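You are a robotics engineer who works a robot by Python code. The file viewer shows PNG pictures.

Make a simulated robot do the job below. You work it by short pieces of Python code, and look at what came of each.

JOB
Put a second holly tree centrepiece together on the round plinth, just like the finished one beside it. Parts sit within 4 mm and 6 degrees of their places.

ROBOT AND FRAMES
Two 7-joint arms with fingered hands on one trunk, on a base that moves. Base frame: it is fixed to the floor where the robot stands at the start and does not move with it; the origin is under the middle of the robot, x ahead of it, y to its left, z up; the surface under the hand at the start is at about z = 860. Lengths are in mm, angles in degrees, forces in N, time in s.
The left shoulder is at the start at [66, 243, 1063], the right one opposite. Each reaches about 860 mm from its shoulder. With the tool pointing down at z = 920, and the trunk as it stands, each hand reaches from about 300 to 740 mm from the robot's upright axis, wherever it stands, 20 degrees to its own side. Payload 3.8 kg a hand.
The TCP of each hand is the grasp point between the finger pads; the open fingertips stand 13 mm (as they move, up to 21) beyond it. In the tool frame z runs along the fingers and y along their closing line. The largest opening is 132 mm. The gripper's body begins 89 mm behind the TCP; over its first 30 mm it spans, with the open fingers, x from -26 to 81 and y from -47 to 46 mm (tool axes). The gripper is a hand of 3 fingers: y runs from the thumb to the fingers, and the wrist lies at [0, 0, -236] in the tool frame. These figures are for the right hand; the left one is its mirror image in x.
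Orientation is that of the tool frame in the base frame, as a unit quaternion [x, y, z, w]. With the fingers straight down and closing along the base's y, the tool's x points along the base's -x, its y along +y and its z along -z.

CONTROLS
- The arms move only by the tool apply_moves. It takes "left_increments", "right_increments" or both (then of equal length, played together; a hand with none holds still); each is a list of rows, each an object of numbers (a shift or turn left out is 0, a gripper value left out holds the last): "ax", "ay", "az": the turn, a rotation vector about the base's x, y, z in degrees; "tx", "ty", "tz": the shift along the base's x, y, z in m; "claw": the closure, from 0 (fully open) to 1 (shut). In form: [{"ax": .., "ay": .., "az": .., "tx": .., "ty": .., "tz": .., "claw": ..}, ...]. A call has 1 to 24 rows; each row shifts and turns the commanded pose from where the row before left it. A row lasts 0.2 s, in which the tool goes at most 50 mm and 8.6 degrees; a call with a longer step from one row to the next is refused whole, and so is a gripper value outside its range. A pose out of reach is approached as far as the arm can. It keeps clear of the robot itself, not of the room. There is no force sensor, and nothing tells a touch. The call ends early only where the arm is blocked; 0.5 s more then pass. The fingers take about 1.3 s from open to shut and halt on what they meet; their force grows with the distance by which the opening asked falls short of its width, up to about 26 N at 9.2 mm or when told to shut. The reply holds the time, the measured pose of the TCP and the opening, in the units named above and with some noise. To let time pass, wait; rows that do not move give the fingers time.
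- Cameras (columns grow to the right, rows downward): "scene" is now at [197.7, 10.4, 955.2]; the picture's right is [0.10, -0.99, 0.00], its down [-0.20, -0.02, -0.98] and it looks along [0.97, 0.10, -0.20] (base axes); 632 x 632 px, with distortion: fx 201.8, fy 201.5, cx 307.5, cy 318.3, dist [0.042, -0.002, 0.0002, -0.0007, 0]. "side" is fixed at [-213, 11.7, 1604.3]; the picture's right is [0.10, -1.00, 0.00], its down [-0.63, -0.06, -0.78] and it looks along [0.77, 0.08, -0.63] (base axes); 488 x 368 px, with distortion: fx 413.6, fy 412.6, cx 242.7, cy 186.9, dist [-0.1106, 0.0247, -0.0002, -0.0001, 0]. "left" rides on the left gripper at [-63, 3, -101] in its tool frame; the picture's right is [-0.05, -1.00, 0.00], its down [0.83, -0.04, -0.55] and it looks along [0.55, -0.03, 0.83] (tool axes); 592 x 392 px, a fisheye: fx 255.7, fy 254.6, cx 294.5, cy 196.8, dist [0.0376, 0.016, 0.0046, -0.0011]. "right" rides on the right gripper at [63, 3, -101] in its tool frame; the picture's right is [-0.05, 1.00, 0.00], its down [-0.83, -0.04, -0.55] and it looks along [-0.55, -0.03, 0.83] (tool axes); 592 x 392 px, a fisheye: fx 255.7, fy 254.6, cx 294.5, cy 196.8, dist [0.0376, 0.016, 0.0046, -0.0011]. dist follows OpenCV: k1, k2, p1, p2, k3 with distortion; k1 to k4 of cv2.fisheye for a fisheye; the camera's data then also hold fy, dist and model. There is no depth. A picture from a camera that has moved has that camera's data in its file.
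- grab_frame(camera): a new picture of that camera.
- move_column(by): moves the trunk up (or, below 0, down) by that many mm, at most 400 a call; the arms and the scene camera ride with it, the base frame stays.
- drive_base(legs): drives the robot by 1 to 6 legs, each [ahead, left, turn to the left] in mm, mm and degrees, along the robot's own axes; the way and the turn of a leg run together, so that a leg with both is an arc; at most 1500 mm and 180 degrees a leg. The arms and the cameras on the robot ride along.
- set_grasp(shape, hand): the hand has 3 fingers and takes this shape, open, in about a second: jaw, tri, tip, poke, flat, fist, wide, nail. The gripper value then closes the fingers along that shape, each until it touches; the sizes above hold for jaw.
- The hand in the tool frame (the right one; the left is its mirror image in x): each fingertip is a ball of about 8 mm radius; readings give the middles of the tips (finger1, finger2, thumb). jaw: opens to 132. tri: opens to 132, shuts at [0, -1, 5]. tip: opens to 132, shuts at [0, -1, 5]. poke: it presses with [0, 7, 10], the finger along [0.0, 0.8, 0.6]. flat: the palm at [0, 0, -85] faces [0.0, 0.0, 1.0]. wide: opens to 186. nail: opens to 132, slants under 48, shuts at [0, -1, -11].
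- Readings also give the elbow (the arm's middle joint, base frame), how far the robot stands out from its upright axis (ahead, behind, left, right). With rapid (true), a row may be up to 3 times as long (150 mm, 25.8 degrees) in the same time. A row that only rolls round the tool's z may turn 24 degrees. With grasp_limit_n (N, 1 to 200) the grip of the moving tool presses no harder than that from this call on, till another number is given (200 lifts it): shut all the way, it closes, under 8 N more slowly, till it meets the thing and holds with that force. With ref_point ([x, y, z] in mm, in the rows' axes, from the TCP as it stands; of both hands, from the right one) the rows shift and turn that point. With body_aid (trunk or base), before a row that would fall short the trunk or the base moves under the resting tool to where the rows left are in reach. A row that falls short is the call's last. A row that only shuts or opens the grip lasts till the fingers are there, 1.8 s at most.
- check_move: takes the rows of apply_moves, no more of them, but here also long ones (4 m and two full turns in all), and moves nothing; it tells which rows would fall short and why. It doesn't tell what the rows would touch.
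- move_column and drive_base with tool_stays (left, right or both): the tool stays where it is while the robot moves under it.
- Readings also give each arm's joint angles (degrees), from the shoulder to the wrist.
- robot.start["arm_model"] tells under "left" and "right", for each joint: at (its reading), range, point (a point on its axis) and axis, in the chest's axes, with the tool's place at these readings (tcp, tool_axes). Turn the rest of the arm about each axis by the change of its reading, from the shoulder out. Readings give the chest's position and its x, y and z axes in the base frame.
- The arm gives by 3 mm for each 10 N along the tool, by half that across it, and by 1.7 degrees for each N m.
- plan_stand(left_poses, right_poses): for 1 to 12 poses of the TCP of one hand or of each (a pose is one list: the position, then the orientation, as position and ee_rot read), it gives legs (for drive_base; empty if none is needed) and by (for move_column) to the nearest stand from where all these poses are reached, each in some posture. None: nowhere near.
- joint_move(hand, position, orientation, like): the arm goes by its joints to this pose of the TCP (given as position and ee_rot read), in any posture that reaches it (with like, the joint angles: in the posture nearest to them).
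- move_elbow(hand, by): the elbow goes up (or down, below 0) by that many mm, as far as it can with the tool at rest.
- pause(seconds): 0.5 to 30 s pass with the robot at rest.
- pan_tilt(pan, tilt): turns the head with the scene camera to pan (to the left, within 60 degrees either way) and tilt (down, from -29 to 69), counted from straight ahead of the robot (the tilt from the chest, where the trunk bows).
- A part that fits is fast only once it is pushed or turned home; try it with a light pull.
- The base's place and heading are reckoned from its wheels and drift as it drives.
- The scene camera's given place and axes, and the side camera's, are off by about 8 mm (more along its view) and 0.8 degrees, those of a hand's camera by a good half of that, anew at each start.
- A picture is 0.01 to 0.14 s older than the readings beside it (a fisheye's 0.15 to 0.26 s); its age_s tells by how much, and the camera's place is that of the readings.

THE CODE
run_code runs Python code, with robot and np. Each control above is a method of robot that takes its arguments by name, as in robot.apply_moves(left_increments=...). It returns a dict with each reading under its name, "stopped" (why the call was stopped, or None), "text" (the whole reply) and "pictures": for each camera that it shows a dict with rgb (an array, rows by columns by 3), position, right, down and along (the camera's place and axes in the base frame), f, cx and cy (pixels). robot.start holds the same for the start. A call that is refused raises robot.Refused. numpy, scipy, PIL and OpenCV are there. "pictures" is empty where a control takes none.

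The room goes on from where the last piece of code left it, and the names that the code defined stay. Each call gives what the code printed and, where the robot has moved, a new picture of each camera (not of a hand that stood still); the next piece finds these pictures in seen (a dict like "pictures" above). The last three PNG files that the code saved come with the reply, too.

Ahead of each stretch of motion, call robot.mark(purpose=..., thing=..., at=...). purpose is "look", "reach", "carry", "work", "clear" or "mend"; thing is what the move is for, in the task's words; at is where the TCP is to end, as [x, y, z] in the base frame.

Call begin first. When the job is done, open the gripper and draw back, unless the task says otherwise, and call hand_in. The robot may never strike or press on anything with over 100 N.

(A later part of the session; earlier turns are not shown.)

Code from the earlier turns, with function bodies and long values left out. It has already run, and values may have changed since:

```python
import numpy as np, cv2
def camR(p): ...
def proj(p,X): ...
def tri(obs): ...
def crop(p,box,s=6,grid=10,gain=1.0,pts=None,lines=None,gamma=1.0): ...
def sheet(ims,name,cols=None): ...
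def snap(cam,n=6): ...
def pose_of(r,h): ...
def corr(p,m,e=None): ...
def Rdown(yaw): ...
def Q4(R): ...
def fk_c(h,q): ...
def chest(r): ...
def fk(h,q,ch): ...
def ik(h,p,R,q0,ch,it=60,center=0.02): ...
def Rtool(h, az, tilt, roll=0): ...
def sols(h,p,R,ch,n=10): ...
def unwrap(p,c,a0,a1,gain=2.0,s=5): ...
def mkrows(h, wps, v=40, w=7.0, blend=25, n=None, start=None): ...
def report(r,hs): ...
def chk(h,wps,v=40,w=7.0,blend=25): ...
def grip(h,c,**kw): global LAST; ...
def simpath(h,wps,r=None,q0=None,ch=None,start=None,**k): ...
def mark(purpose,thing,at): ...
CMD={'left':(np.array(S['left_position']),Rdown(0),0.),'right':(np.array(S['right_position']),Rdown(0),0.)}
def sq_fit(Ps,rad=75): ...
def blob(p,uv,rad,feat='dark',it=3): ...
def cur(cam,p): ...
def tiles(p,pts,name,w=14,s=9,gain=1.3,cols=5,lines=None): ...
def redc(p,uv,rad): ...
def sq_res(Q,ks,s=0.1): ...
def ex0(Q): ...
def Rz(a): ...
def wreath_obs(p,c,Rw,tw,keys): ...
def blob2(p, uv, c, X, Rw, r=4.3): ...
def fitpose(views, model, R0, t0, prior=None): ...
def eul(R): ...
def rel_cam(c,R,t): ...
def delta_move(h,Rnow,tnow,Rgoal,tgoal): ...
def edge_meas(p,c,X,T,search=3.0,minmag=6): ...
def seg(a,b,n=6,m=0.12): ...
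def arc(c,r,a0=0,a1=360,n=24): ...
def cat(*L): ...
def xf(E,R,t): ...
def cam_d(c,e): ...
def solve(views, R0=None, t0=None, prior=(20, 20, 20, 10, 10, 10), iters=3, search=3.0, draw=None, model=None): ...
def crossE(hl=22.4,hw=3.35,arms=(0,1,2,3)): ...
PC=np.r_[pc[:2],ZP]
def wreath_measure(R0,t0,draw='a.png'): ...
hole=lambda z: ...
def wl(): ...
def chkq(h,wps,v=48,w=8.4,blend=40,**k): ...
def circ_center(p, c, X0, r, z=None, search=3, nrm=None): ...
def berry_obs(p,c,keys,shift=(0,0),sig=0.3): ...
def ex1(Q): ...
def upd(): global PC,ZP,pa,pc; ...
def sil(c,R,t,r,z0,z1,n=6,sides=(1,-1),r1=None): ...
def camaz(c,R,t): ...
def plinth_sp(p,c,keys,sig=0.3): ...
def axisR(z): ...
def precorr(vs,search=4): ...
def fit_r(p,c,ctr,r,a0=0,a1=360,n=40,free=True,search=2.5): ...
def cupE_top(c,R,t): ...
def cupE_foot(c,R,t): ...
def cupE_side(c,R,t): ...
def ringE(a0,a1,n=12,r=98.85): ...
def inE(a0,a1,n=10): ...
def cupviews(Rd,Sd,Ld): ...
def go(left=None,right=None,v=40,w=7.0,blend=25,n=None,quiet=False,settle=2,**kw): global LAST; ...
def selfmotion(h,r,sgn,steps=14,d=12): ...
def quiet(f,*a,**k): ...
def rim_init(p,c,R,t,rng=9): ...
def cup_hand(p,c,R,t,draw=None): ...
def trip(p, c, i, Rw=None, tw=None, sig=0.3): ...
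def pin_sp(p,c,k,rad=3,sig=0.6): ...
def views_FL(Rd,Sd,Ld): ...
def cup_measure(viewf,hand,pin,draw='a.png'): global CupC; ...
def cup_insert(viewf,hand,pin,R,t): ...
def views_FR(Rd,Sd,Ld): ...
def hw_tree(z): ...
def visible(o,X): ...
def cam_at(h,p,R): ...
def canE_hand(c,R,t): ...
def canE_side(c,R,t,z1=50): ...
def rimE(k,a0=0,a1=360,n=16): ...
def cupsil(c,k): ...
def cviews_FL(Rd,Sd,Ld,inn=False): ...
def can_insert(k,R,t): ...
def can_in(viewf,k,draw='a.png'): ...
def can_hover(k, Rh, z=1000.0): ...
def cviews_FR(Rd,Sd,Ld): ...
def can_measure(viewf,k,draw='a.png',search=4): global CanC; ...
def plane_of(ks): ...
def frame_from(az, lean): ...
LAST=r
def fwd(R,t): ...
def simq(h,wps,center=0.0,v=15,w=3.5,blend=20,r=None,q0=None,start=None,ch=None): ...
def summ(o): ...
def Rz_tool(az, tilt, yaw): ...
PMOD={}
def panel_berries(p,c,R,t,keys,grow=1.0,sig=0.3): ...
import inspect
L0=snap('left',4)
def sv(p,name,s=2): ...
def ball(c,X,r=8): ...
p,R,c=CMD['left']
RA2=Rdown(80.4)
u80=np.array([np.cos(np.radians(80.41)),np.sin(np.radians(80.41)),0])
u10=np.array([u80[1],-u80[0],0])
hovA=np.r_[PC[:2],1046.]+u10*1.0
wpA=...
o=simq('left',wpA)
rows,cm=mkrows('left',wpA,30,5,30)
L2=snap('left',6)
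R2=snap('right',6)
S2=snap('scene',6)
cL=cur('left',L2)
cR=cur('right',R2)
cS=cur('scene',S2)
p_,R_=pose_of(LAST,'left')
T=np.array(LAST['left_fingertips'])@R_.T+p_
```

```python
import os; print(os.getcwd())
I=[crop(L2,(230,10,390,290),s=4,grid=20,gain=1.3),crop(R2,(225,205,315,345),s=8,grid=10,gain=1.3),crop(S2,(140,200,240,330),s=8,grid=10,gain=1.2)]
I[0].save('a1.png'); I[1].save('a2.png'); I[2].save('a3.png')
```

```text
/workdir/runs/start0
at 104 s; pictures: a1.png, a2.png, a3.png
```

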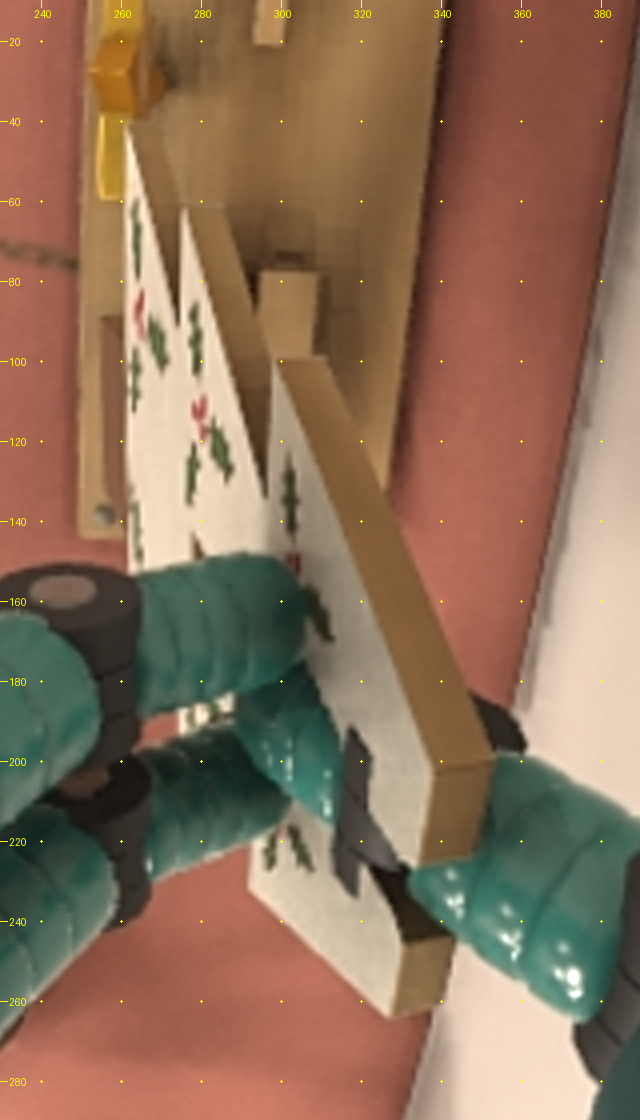

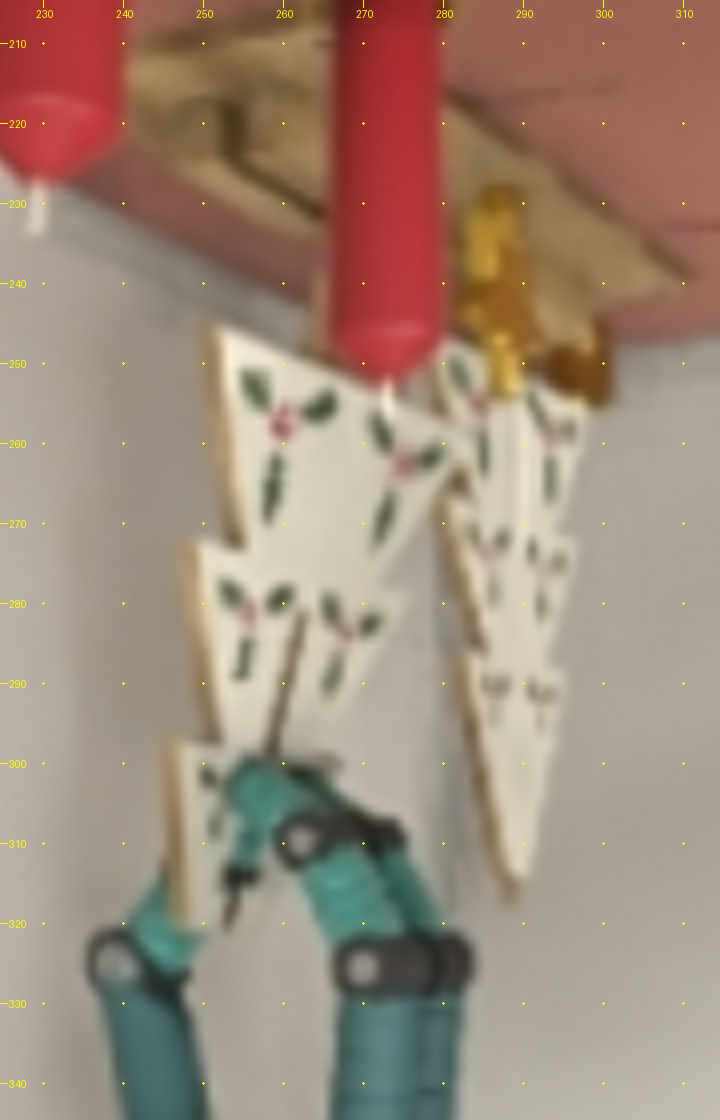

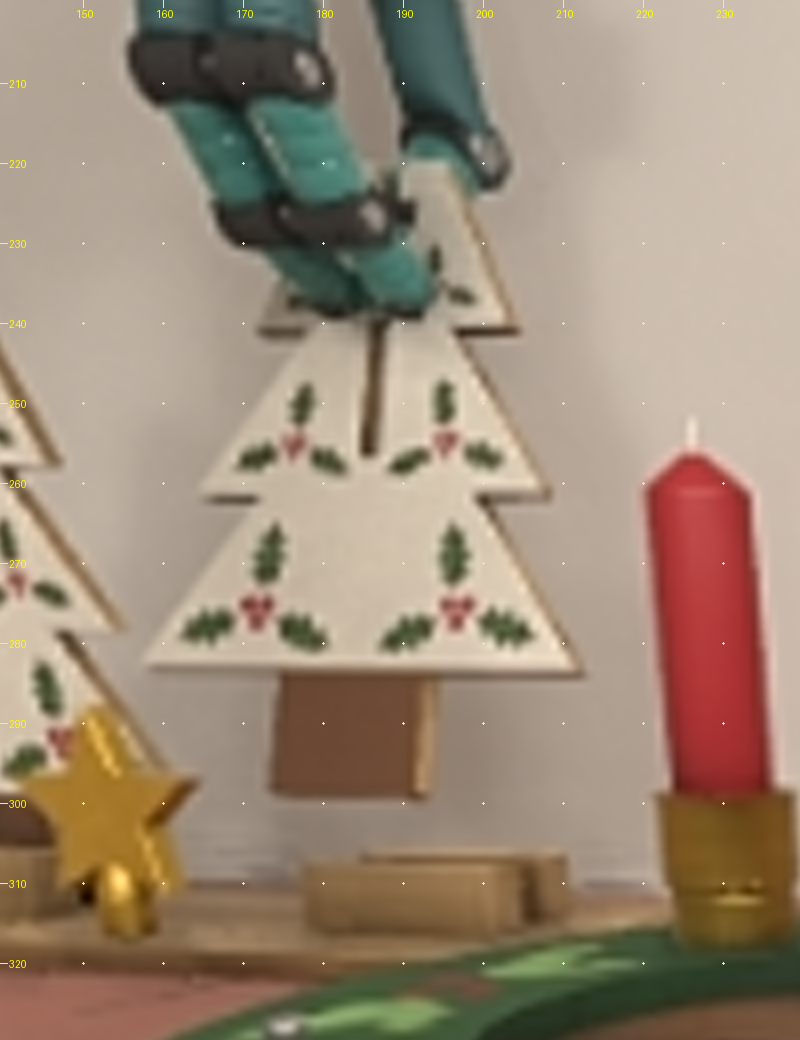

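```python
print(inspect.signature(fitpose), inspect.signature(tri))
obS={'f1L':(171.7,276.0,.4),'f1R':(196.6,276.2,.4),'f2L':(176.3,255,.4),'f2R':(195.3,255,.4)}
obR={'f1R':(259.7,257.6,.4),'f1L':(275.2,262.5,.4),'f2R':(255.6,281.2,.4),'f2L':(267.7,283.6,.4)}
mod=dict(PMOD)
mod.update({'t1Lf':np.array([-67,-3,-16.3]),'t2Lf':np.array([-54,-3,32.3]),'t3Lf':np.array([-38.8,-3,79.4]),'t3Lb':np.array([-38.8,3,79.4]),
 'tLf':np.array([-15.5,-3,128]),'tLb':np.array([-15.5,3,128]),'sLf':np.array([-3.2,-3,128]),'sRf':np.array([3.2,-3,128]),'sRb':np.array([3.2,3,128]),'tRf':np.array([15.5,-3,128]),'tRb':np.array([15.5,3,128])})
obL={'f1L':(264.3,88,.7),'f2L':(279.7,112.5,.7),'t1Lf':(260.7,40,1),'t2Lf':(275,61,1),'t3Lf':(298,98.5,.6),'t3Lb':(311,98.8,.6),'tLf':(338,201.8,.5),'tLb':(352.7,199.5,.5),'sLf':(334.8,226,.5),'sRf':(330.3,245.5,.5),'sRb':(343,244,.5),'tRf':(327.7,264,.5),'tRb':(339.3,262,.5)}
from scipy.optimize import least_squares
from scipy.spatial.transform import Rotation as Rot
def fitp(views,R0,t0):
    def f(x):
        R=Rot.from_rotvec(x[:3]).as_matrix()@R0; t=t0+x[3:]
        return np.concatenate([((proj(c,R@mod[k]+t)[0]-o[:2])/o[2]) for c,ob in views for k,o in ob.items()])
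    s=least_squares(f,np.zeros(6)); x=s.x
    return Rot.from_rotvec(x[:3]).as_matrix()@R0,t0+x[3:],np.sqrt(np.mean(s.fun**2))
for nm,vw in (('all',[(cS,obS),(cR,obR),(cL,obL)]),('L',[(cL,obL)]),('SR',[(cS,obS),(cR,obR)])):
    Rp,tp,e=fitp(vw,frame_from(-5.45,15),np.array([630,330,958.]))
    print(nm,e.round(2),tp.round(1),'z',Rp[:,2].round(3),'x',Rp[:,0].round(3),'tilt',np.degrees(np.arccos(Rp[2,2])).round(1))
    print('  tips in panel',((T-tp)@Rp).round(1))
cL0=cur('left',L0); 
print(LAST['left_fingertips'])
p0=np.array([653.3,328.6,1017.9]); T0=np.array([[-12.6, 25.7, 5.6], [11.7, 27.6, 5.2], [0.4, -26.7, 4.2]])@R_.T+p0
L3=snap('left',6)
print('change',np.abs(L3['rgb']-L2['rgb'])[30:270,250:360].mean())
sheet([crop(L0,(200,120,400,270),s=5,grid=0,gain=1.5,pts=np.vstack([ball(cL0,X) for X in T0])),crop(L3,(200,120,400,270),s=5,grid=0,gain=1.5,pts=np.vstack([ball(cL,X) for X in T]))],'a.png',1).save('a4.png') if False else None
a=crop(L0,(200,120,400,270),s=5,grid=0,gain=1.5,pts=np.vstack([ball(cL0,X) for X in T0])); a.save('a1.png')
a=crop(L3,(200,120,400,270),s=5,grid=0,gain=1.5,pts=np.vstack([ball(cL,X) for X in T])); a.save('a2.png')
```

```text
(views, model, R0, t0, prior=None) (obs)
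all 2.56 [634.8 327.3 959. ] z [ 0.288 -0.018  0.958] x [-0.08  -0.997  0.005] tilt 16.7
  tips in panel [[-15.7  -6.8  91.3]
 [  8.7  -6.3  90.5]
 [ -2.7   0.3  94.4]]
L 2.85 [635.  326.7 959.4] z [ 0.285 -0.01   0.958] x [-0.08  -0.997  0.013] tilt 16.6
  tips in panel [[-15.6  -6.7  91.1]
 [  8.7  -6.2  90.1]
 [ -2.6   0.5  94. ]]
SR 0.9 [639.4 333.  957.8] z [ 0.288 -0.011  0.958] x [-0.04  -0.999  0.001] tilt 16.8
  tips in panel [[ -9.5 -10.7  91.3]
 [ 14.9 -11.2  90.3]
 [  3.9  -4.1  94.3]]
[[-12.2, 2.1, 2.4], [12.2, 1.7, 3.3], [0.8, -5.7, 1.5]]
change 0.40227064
at 104 s; pictures: a1.png, a2.png
```

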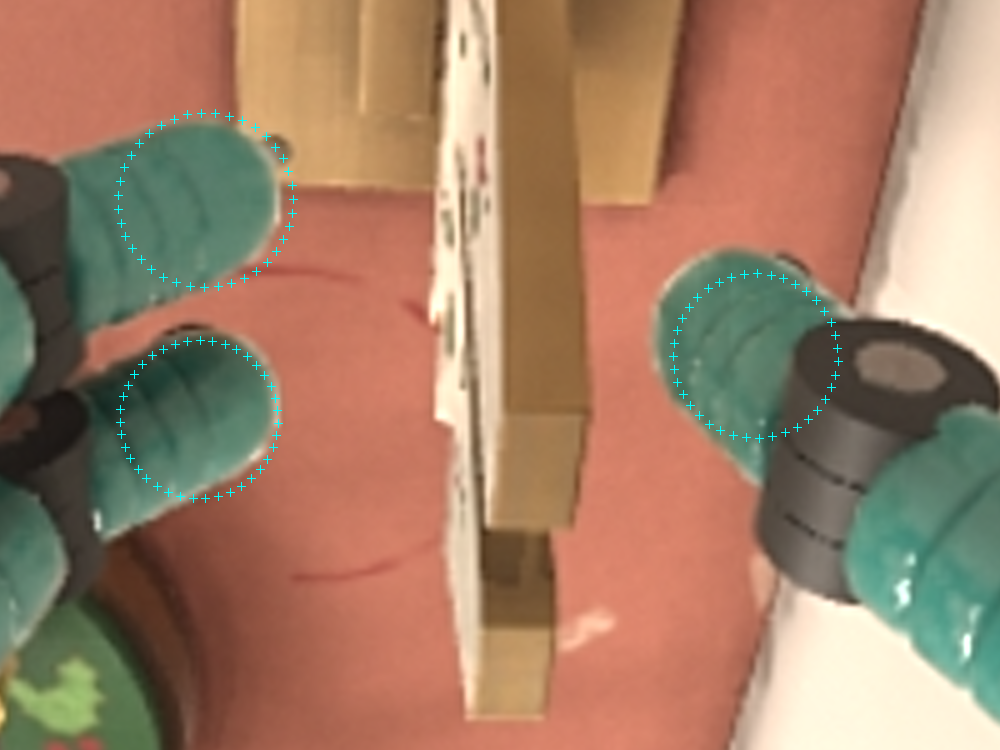

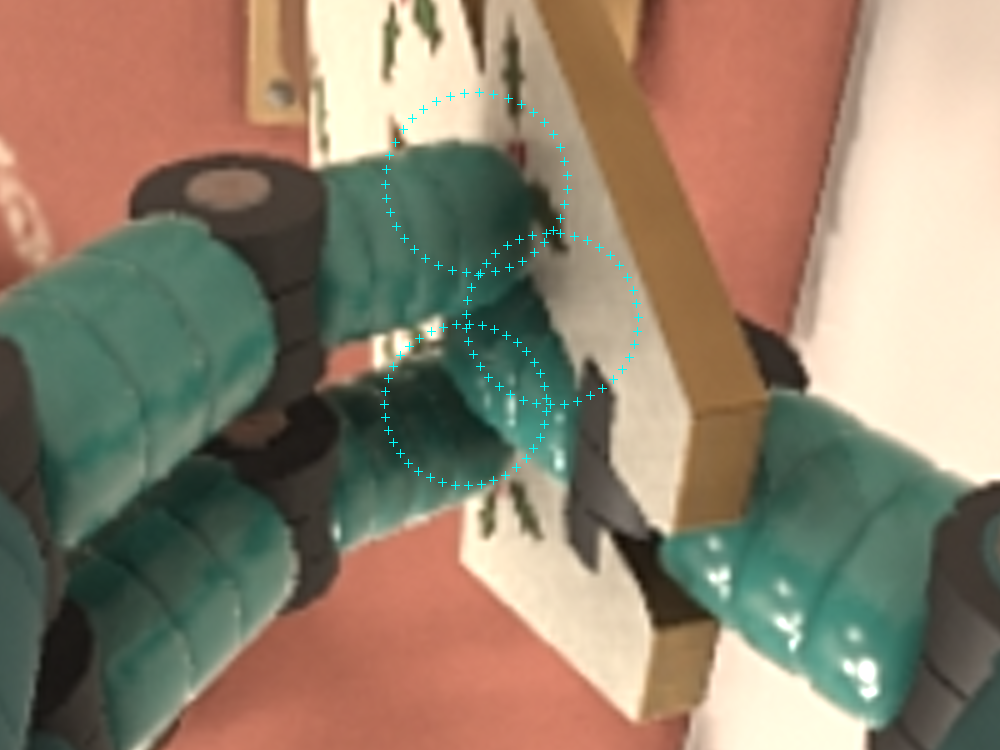

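```python
Rp,tp,e=fitp([(cS,obS),(cR,obR),(cL,obL)],frame_from(-5.45,15),np.array([630,330,958.]))
pc,Rc,_=CMD['left']
InA=(Rc.T@Rp, Rc.T@(tp-pc))   # panel in commanded tool frame
def tool_for(In,Rg,tg):
    Rt=Rg@In[0].T; return tg-Rt@In[1],Rt
RAg=frame_from(-9.59,0); print(RAg)
def wA(Rg,tg): 
    p,R=tool_for(InA,Rg,np.array(tg,float)); return (p,R,None)
wpA=[wA(frame_from(-6,10),(570,312,968)),wA(RAg,np.r_[(PC+u80*160)[:2],968]),wA(RAg,np.r_[(PC+u80*15)[:2],968]),wA(RAg,np.r_[PC[:2],949])]
for w in wpA: print(w[0].round(1),w[1][:,2].round(3))
o=simq('left',wpA); print(summ(o))
print(chkq('left',wpA,v=28,w=4,blend=25))
rows,cm=mkrows('left',wpA,26,4,30)
for q in cm: 
    Rq=q[1]@InA[0]; tq=q[0]+q[1]@InA[1]
    print(q[0].round(0),(tq+Rq@[0,0,-54]).round(0),(tq+Rq@[67,0,-16]).round(0))
print([ (j['range']) for j in robot.start['arm_model']['left']['joints']] if 'joints' in robot.start['arm_model']['left'] else robot.start['arm_model']['left'])
```

```text
[[-0.16659666  0.98602513  0.        ]
 [-0.98602513 -0.16659666  0.        ]
 [ 0.          0.          1.        ]]
[ 581.   313.5 1060.5] [ 0.117 -0.007 -0.993]
[ 482.1  292.7 1060.9] [ 0.285 -0.043 -0.958]
[ 457.9  149.7 1060.9] [ 0.285 -0.043 -0.958]
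[ 455.4  135.  1041.9] [ 0.285 -0.043 -0.958]
end [118.  68. -52. 120. -81. 103.  70.] maxerr 0 j2max 90 minmargin 2 elbow y max 505 z min 1157
(15, 'every row is in reach')
[ 648.  327. 1051.] [613. 327. 908.] [618. 259. 945.]
[ 630.  323. 1053.] [599. 323. 910.] [602. 256. 947.]
[ 607.  319. 1057.] [580. 318. 912.] [582. 251. 949.]
[ 583.  314. 1060.] [562. 313. 914.] [562. 246. 951.]
[ 559.  309. 1061.] [544. 308. 914.] [541. 241. 952.]
[ 535.  304. 1061.] [526. 302. 914.] [521. 235. 952.]
[ 511.  299. 1061.] [508. 296. 914.] [500. 230. 952.]
[ 490.  291. 1061.] [493. 288. 914.] [482. 221. 952.]
[ 479.  273. 1061.] [484. 269. 914.] [473. 203. 952.]
[ 475.  249. 1061.] [480. 246. 914.] [468. 180. 952.]
[ 471.  225. 1061.] [476. 222. 914.] [464. 155. 952.]
[ 467.  201. 1061.] [471. 197. 914.] [460. 131. 952.]
[ 462.  177. 1061.] [467. 173. 914.] [456. 107. 952.]
[ 459.  154. 1057.] [464. 151. 910.] [452.  85. 948.]
[ 456.  141. 1048.] [461. 137. 901.] [450.  71. 939.]
[ 455.  135. 1042.] [460. 131. 895.] [449.  65. 933.]
{'at': [20.24, 129.38, 43.89, 96.7, -45.11, 112.2, -50.39], 'range': [[-66.0, 170.0], [-23.0, 147.0], [-147.0, 147.0], [2.0, 144.0], [-164.0, 164.0], [-115.0, 115.0], [-172.0, 172.0]], 'point': [[20.0, 173.9, 0.0], [27.1, 242.5, 1.2], [14.4, 318.0, 60.4], [-1.6, 479.1, 220.4], [40.5, 444.2, 303.7], [134.8, 324.9, 437.2], [159.7, 324.9, 388.2]], 'axis': [[0.0, -0.9553, -0.2955], [0.9383, -0.1022, 0.3304], [0.1306, -0.7798, -0.6122], [0.8813, 0.3742, -0.2885], [-0.4662, 0.5893, -0.6598], [0.5675, 0.7713, 0.288], [-0.4522, -0.0002, 0.8919]], 'slides': [False, False, False, False, False, False, False], 'tcp': [241.7, 325.0, 226.4], 'tool_axes': [[-0.8919, -0.0016, -0.4522], [-0.0015, 1.0, -0.0005], [0.4522, 0.0002, -0.8919]]}
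at 104 s; pictures: scene, side
```

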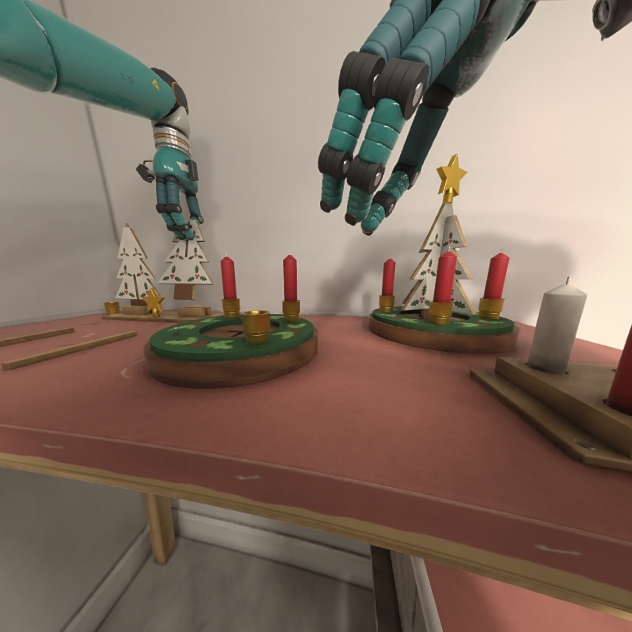

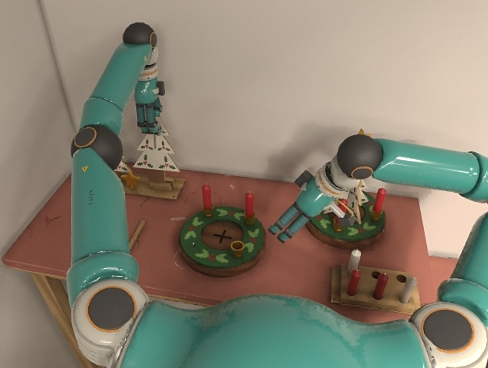

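```python
mark('carry','tree panel with the slot from the top',wpA[-1][0]-[0,0,28])
r=go(left=wpA,v=26,w=4,blend=30)
L2=snap('left',6); R2=snap('right',6); S2=snap('scene',6)
crop(L2,(220,10,390,290),s=4,grid=20,gain=1.3).save('a1.png'); crop(R2,(220,110,370,350),s=5,grid=10,gain=1.3).save('a2.png'); crop(S2,(160,160,320,370),s=6,grid=10,gain=1.2).save('a3.png')
```

```text
t 107.9 stopped None
left [ 453.8  134.  1042.7] err [-1.6 -1.   0.8] [-0.07  0.22  0.17] w 0.0 tips [[-11.9, 2.4, 2.8], [11.6, 0.8, 4.3], [0.8, -5.7, 1.5]] q [126.4, 71.1, -62.6, 120.0, -77.9, 96.6, 69.6] elbow [321.3, 428.2, 1196.2]
chest [41.5, 0.3, 1075.3] [0.894, 0.0, -0.448] base [-1.1, -0.1, -0.2] out [497.0, 280.0, 493.0, 479.0]
at 108 s; pictures: scene, left, side, a1.png, a2.png, a3.png
```

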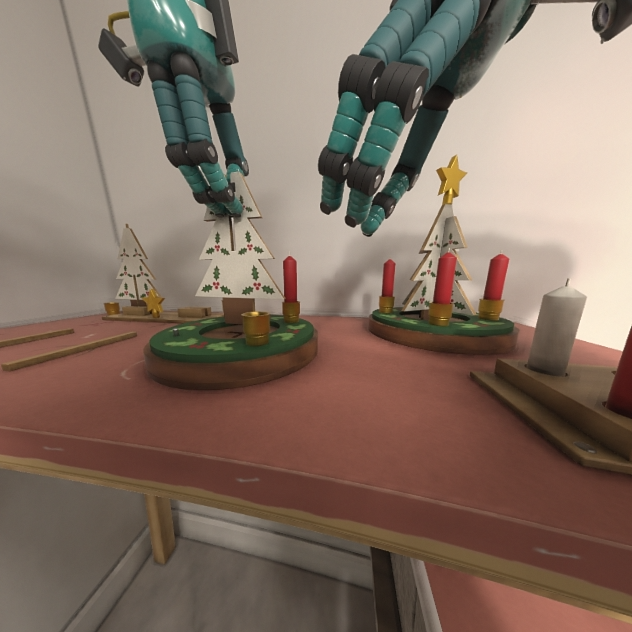

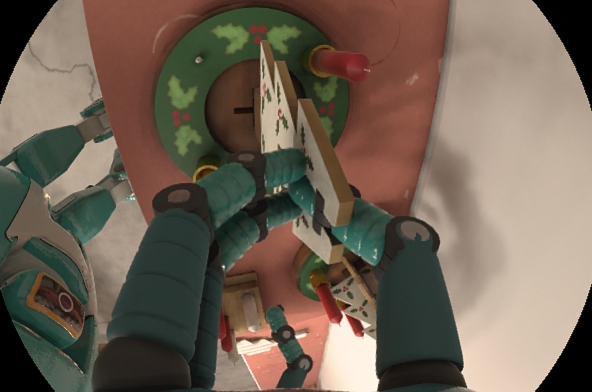

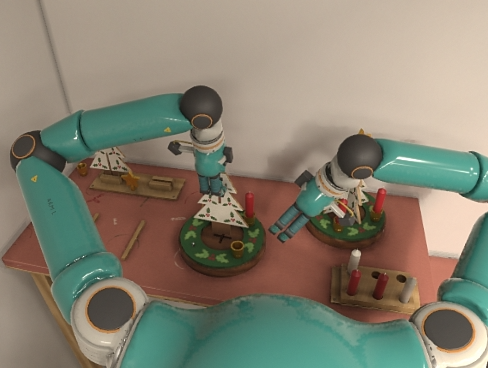

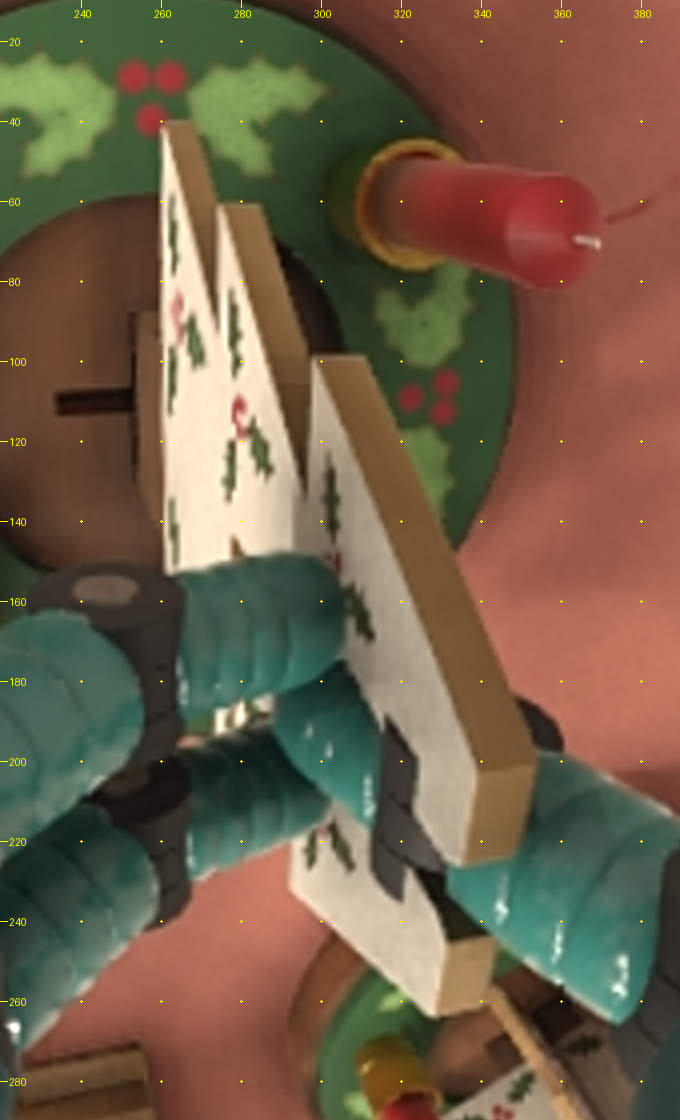

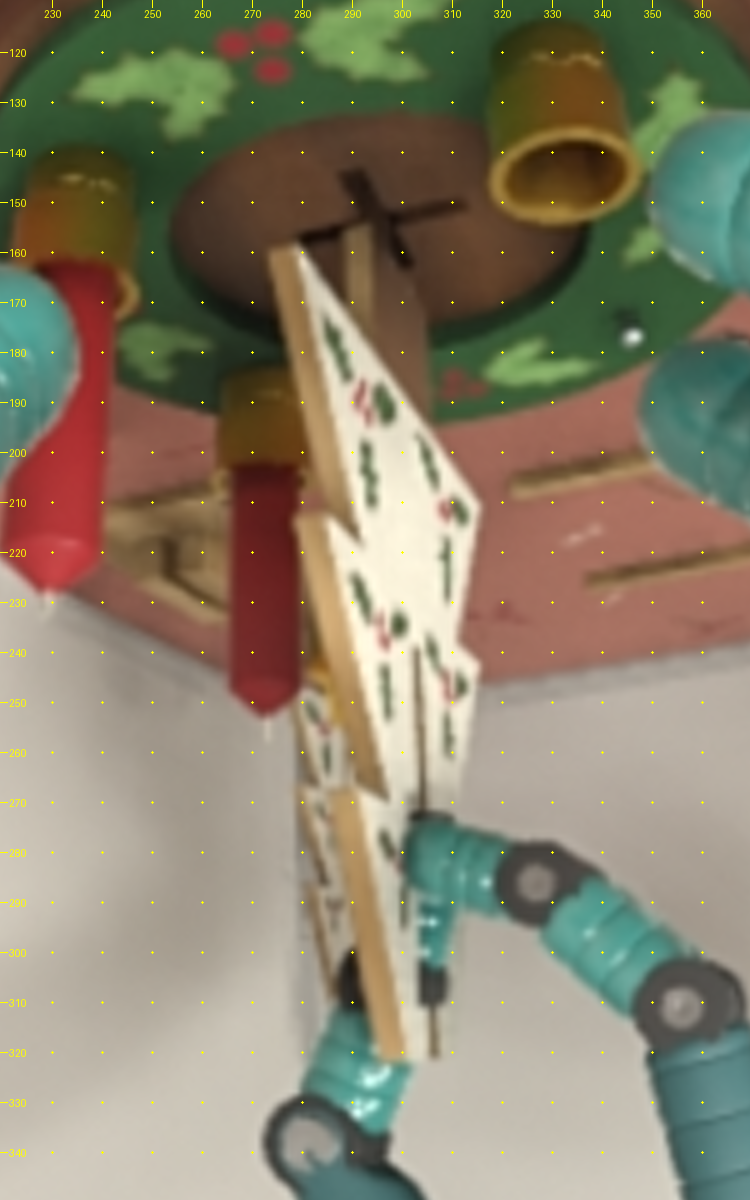

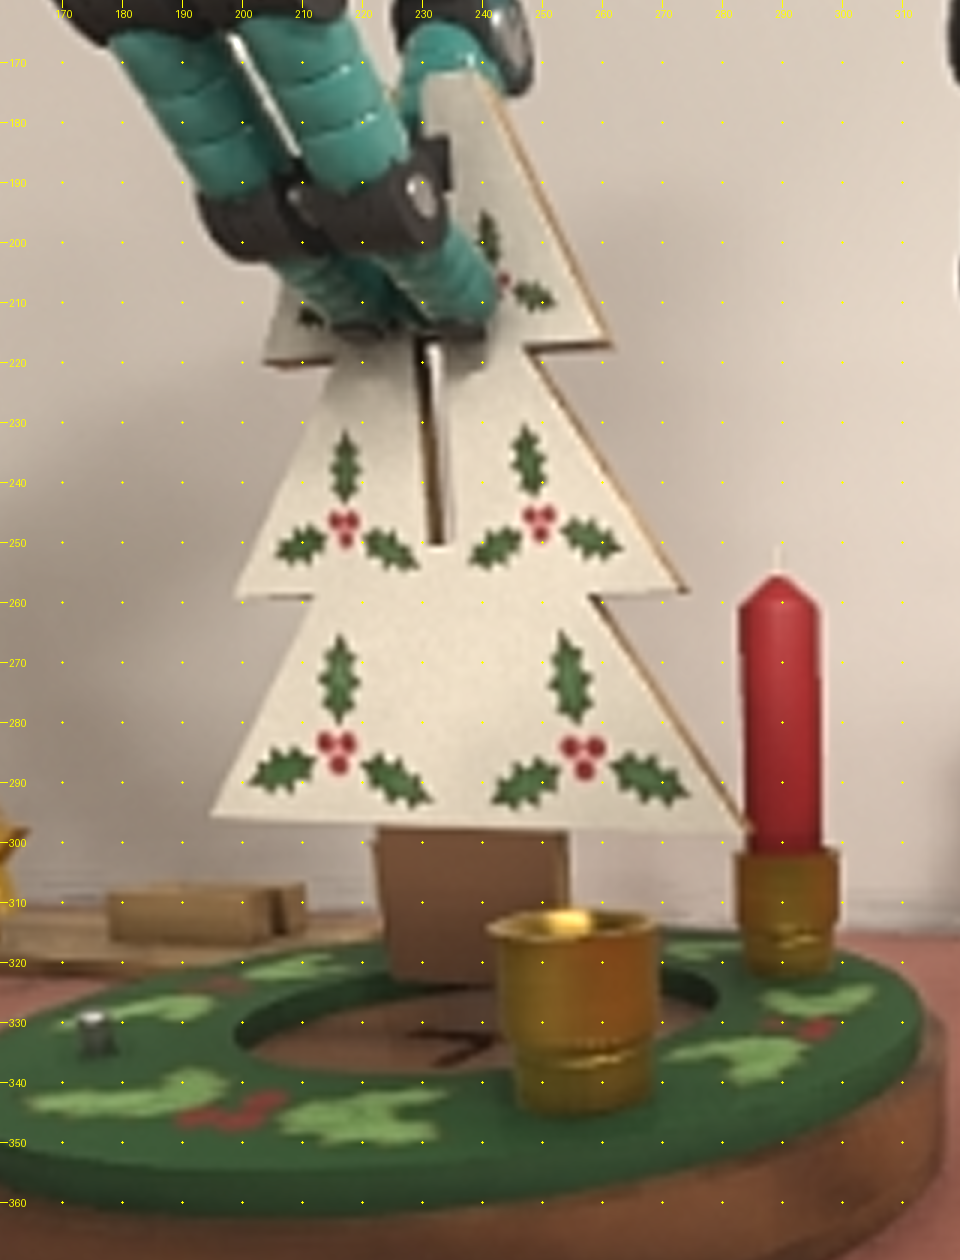

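```python
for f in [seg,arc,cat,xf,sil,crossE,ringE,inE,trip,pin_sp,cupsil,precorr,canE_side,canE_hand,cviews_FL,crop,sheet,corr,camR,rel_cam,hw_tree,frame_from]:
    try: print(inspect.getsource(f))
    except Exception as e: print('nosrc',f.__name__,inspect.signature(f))
E=crossE(22.3,3.2); print(type(E),[np.shape(x) for x in E]); print([x[:3] for x in E])
print(trip(R2,cur('right',R2),3))
```

```text
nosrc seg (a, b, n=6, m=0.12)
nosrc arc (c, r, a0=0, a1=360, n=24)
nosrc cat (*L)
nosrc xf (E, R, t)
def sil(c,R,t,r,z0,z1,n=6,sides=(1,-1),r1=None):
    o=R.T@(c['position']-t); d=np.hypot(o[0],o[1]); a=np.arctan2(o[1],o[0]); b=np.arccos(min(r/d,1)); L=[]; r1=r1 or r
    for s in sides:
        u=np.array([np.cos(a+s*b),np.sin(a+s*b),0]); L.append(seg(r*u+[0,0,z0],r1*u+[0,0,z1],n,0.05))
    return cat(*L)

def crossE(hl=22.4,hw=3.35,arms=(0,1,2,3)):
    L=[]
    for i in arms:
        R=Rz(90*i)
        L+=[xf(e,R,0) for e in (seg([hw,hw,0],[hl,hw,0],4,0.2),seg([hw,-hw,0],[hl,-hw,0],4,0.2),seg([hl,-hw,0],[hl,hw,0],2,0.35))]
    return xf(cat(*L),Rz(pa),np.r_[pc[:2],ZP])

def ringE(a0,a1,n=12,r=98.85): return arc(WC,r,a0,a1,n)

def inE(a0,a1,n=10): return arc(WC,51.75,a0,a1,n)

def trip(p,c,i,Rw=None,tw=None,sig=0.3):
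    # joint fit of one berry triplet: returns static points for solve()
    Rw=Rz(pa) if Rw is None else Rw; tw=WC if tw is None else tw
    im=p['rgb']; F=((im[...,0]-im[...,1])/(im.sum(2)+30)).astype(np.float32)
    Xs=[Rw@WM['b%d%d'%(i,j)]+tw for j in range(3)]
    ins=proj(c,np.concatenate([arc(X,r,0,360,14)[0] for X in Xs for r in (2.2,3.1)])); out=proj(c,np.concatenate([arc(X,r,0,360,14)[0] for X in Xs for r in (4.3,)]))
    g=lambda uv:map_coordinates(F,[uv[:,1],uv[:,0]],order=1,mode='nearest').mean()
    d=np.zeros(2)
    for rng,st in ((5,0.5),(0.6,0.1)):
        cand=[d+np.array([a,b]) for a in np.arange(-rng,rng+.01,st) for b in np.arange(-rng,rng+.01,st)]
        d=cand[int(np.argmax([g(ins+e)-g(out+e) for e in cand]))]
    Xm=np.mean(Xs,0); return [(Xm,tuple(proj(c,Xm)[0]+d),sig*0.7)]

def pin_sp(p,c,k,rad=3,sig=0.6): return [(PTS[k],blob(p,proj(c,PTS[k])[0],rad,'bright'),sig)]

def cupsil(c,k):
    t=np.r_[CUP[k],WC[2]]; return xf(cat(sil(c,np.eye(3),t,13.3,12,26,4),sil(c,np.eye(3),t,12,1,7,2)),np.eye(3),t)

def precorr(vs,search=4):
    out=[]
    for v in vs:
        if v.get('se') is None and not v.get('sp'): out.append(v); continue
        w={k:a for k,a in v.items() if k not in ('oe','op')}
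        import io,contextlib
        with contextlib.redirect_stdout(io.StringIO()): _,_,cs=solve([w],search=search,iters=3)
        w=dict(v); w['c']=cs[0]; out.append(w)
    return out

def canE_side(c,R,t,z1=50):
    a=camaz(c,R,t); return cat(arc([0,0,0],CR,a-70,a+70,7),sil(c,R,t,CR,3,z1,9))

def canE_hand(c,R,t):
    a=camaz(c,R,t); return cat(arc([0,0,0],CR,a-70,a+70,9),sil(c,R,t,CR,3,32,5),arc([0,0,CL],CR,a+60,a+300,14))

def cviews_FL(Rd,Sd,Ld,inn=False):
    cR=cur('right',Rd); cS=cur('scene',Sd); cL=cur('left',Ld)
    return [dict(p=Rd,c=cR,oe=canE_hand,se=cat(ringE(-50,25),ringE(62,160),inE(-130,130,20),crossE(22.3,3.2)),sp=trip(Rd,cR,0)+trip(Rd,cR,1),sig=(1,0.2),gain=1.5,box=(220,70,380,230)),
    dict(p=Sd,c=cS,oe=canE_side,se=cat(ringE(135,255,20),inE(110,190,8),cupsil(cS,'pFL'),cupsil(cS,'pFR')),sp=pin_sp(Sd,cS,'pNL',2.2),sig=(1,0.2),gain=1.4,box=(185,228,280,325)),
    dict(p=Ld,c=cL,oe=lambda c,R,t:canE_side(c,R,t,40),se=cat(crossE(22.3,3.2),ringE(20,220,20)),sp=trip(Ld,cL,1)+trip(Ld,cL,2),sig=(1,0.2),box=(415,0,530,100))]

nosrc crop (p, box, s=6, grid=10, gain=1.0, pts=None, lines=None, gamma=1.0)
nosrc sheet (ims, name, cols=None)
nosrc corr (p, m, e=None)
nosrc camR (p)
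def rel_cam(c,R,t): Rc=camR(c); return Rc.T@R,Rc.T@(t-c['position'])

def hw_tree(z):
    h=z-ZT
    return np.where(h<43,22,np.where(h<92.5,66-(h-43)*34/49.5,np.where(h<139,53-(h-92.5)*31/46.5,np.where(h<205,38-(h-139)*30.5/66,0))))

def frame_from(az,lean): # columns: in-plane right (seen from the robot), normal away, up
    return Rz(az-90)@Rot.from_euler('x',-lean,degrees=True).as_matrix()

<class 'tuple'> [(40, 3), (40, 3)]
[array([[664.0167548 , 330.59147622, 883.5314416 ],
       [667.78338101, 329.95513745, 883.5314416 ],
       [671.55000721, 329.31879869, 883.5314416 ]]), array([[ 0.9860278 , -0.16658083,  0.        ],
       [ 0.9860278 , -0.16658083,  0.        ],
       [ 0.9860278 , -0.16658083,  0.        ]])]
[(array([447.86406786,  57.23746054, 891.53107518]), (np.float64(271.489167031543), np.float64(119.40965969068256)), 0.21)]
at 108 s; pictures: none, as the robot has not moved
```

```python
pc=PC.copy()
import types,builtins
used=set()
def names(co):
    s=set(co.co_names)
    for k in co.co_consts:
        if isinstance(k,types.CodeType): s|=names(k)
    return s
G=globals()
for n,f in list(G.items()):
    if isinstance(f,types.FunctionType) and f.__globals__ is G:
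        for m in names(f.__code__):
            if m in G and not isinstance(G[m],(types.FunctionType,types.ModuleType,type)): used.add(m)
print(sorted(used))
# panel model
PD=dict(z1=-16.3,w1=67.,n1=32.6,z2=32.3,w2=54.,n2=20.8,z3=79.4,w3=38.8,zt=128.,wt=15.5,tw=21.5,tz=-54.,zs=42.7)
def P3(x,y,z): return np.array([x,y,z],float)
def pan_edges(D,spec):
    L=[]
    for s in spec.split():
        k,side,face=s[:-2],{'L':-1,'R':1}[s[-2]],{'f':-3,'b':3,'x':0}[s[-1]]
        if k=='s1': L.append(seg(P3(side*D['w1'],face,D['z1']),P3(side*D['n1'],face,D['z2']),8,0.15))
        if k=='s2': L.append(seg(P3(side*D['w2'],face,D['z2']),P3(side*D['n2'],face,D['z3']),8,0.15))
        if k=='s3': L.append(seg(P3(side*D['w3'],face,D['z3']),P3(side*D['wt'],face,D['zt']),8,0.15))
        if k=='b1': L.append(seg(P3(side*D['w1'],face,D['z1']),P3(0,face,D['z1']),8,0.1))
        if k=='b2': L.append(seg(P3(side*D['w2'],face,D['z2']),P3(side*D['n1'],face,D['z2']),3,0.25))
        if k=='b3': L.append(seg(P3(side*D['w3'],face,D['z3']),P3(side*D['n2'],face,D['z3']),3,0.25))
        if k=='ts': L.append(seg(P3(side*D['tw'],face,D['z1']),P3(side*D['tw'],face,D['tz']),6,0.15))
        if k=='tl': L.append(seg(P3(side*D['tw'],face,D['tz']+16),P3(side*D['tw'],face,D['tz']),4,0.15))
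        if k=='tb': L.append(seg(P3(side*D['tw'],face,D['tz']),P3(0,face,D['tz']),5,0.12))
        if k=='te': L.append(seg(P3(side*D['tw'],-3,D['tz']),P3(side*D['tw'],3,D['tz']),2,0.35))
        if k=='e1': L.append(seg(P3(side*D['w1'],-3,D['z1']),P3(side*D['w1'],3,D['z1']),2,0.3))
        if k=='e2': L.append(seg(P3(side*D['w2'],-3,D['z2']),P3(side*D['w2'],3,D['z2']),2,0.3))
        if k=='e3': L.append(seg(P3(side*D['w3'],-3,D['z3']),P3(side*D['w3'],3,D['z3']),2,0.3))
    return cat(*L)
def outline(D):
    h=[(D['tw'],D['tz']),(D['tw'],D['z1']),(D['w1'],D['z1']),(D['n1'],D['z2']),(D['w2'],D['z2']),(D['n2'],D['z3']),(D['w3'],D['z3']),(D['wt'],D['zt'])]
    h=h+[(-a,b) for a,b in h[::-1]]
    return np.vstack([np.linspace(P3(h[i][0],y,h[i][1]),P3(h[(i+1)%len(h)][0],y,h[(i+1)%len(h)][1]),9) for y in (-3,3) for i in range(len(h))])
cL=cur('left',L2); cR=cur('right',R2); cS=cur('scene',S2)
vs=precorr([dict(p=R2,c=cR,se=cat(ringE(-160,-60),inE(-200,-20,20),crossE(22.3,3.2,(0,2,3))),sp=trip(R2,cR,3),sig=(1,0.2)),
 dict(p=S2,c=cS,se=cat(ringE(135,255,20),inE(110,190,8),cupsil(cS,'pFR'),cupsil(cS,'pNR')),sp=pin_sp(S2,cS,'pNL',2.2),sig=(1,0.2)),
 dict(p=L2,c=cL,se=cat(crossE(22.3,3.2,(2,)),ringE(20,200,20),inE(100,200,10)),sp=trip(L2,cL,1)+trip(L2,cL,2)+trip(L2,cL,0),sig=(1,0.2))])
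cR,cS,cL=[v['c'] for v in vs]
obS={'f1L':(216,284.7,.4),'f1R':(256.8,285.5,.4),'f2L':(217,247.5,.4),'f2R':(249.4,246.5,.4)}
obR={'f1R':(292.2,190,.6),'f1L':(308.7,211.5,.6),'f2R':(296,235.3,.6),'f2L':(309.3,247,.6)}
obL['tLf']=(337.8,202,.5)
Rp,tp,e=fitp([(cS,obS),(cR,obR),(cL,{k:obL[k] for k in ('f1L','f2L')})],RAg,np.r_[PC[:2],949]); print(Rp.round(3),tp-PC,e)
O=outline(PD)@Rp.T+tp; X=crossE(22.3,3.2)[0]
crop(L2,(220,20,370,280),s=5,grid=0,gain=1.3,pts=proj(cL,np.vstack([O,X]))).save('a1.png'); crop(R2,(255,130,335,330),s=7,grid=0,gain=1.3,pts=proj(cR,np.vstack([O,X]))).save('a2.png'); crop(S2,(185,165,295,345),s=7,grid=0,gain=1.2,pts=proj(cS,np.vstack([O,X]))).save('a3.png')
```

```text
['AM', 'AZ', 'BRAD', 'CL', 'CMD', 'CR', 'CUP', 'CanC', 'CupC', 'HC', 'InA', 'LAST', 'MOUNT', 'PC', 'PMOD', 'PRI', 'PTS', 'R_', 'S', 'T', 'V0', 'VERR', 'VIEWS', 'WB', 'WC', 'WK', 'WM', 'Wc', 'Z', 'ZP', 'ZT', 'camT', 'cs', 'fc', 'mod', 'pa', 'pc', 'r_', 'rng', 'robot', 't_', 'x']
[[-0.16   0.987  0.003]
 [-0.987 -0.16  -0.003]
 [-0.002 -0.003  1.   ]] [-0.01531526  2.35034162 65.57297494] 0.8012968219609294
at 108 s; pictures: a1.png, a2.png, a3.png
```

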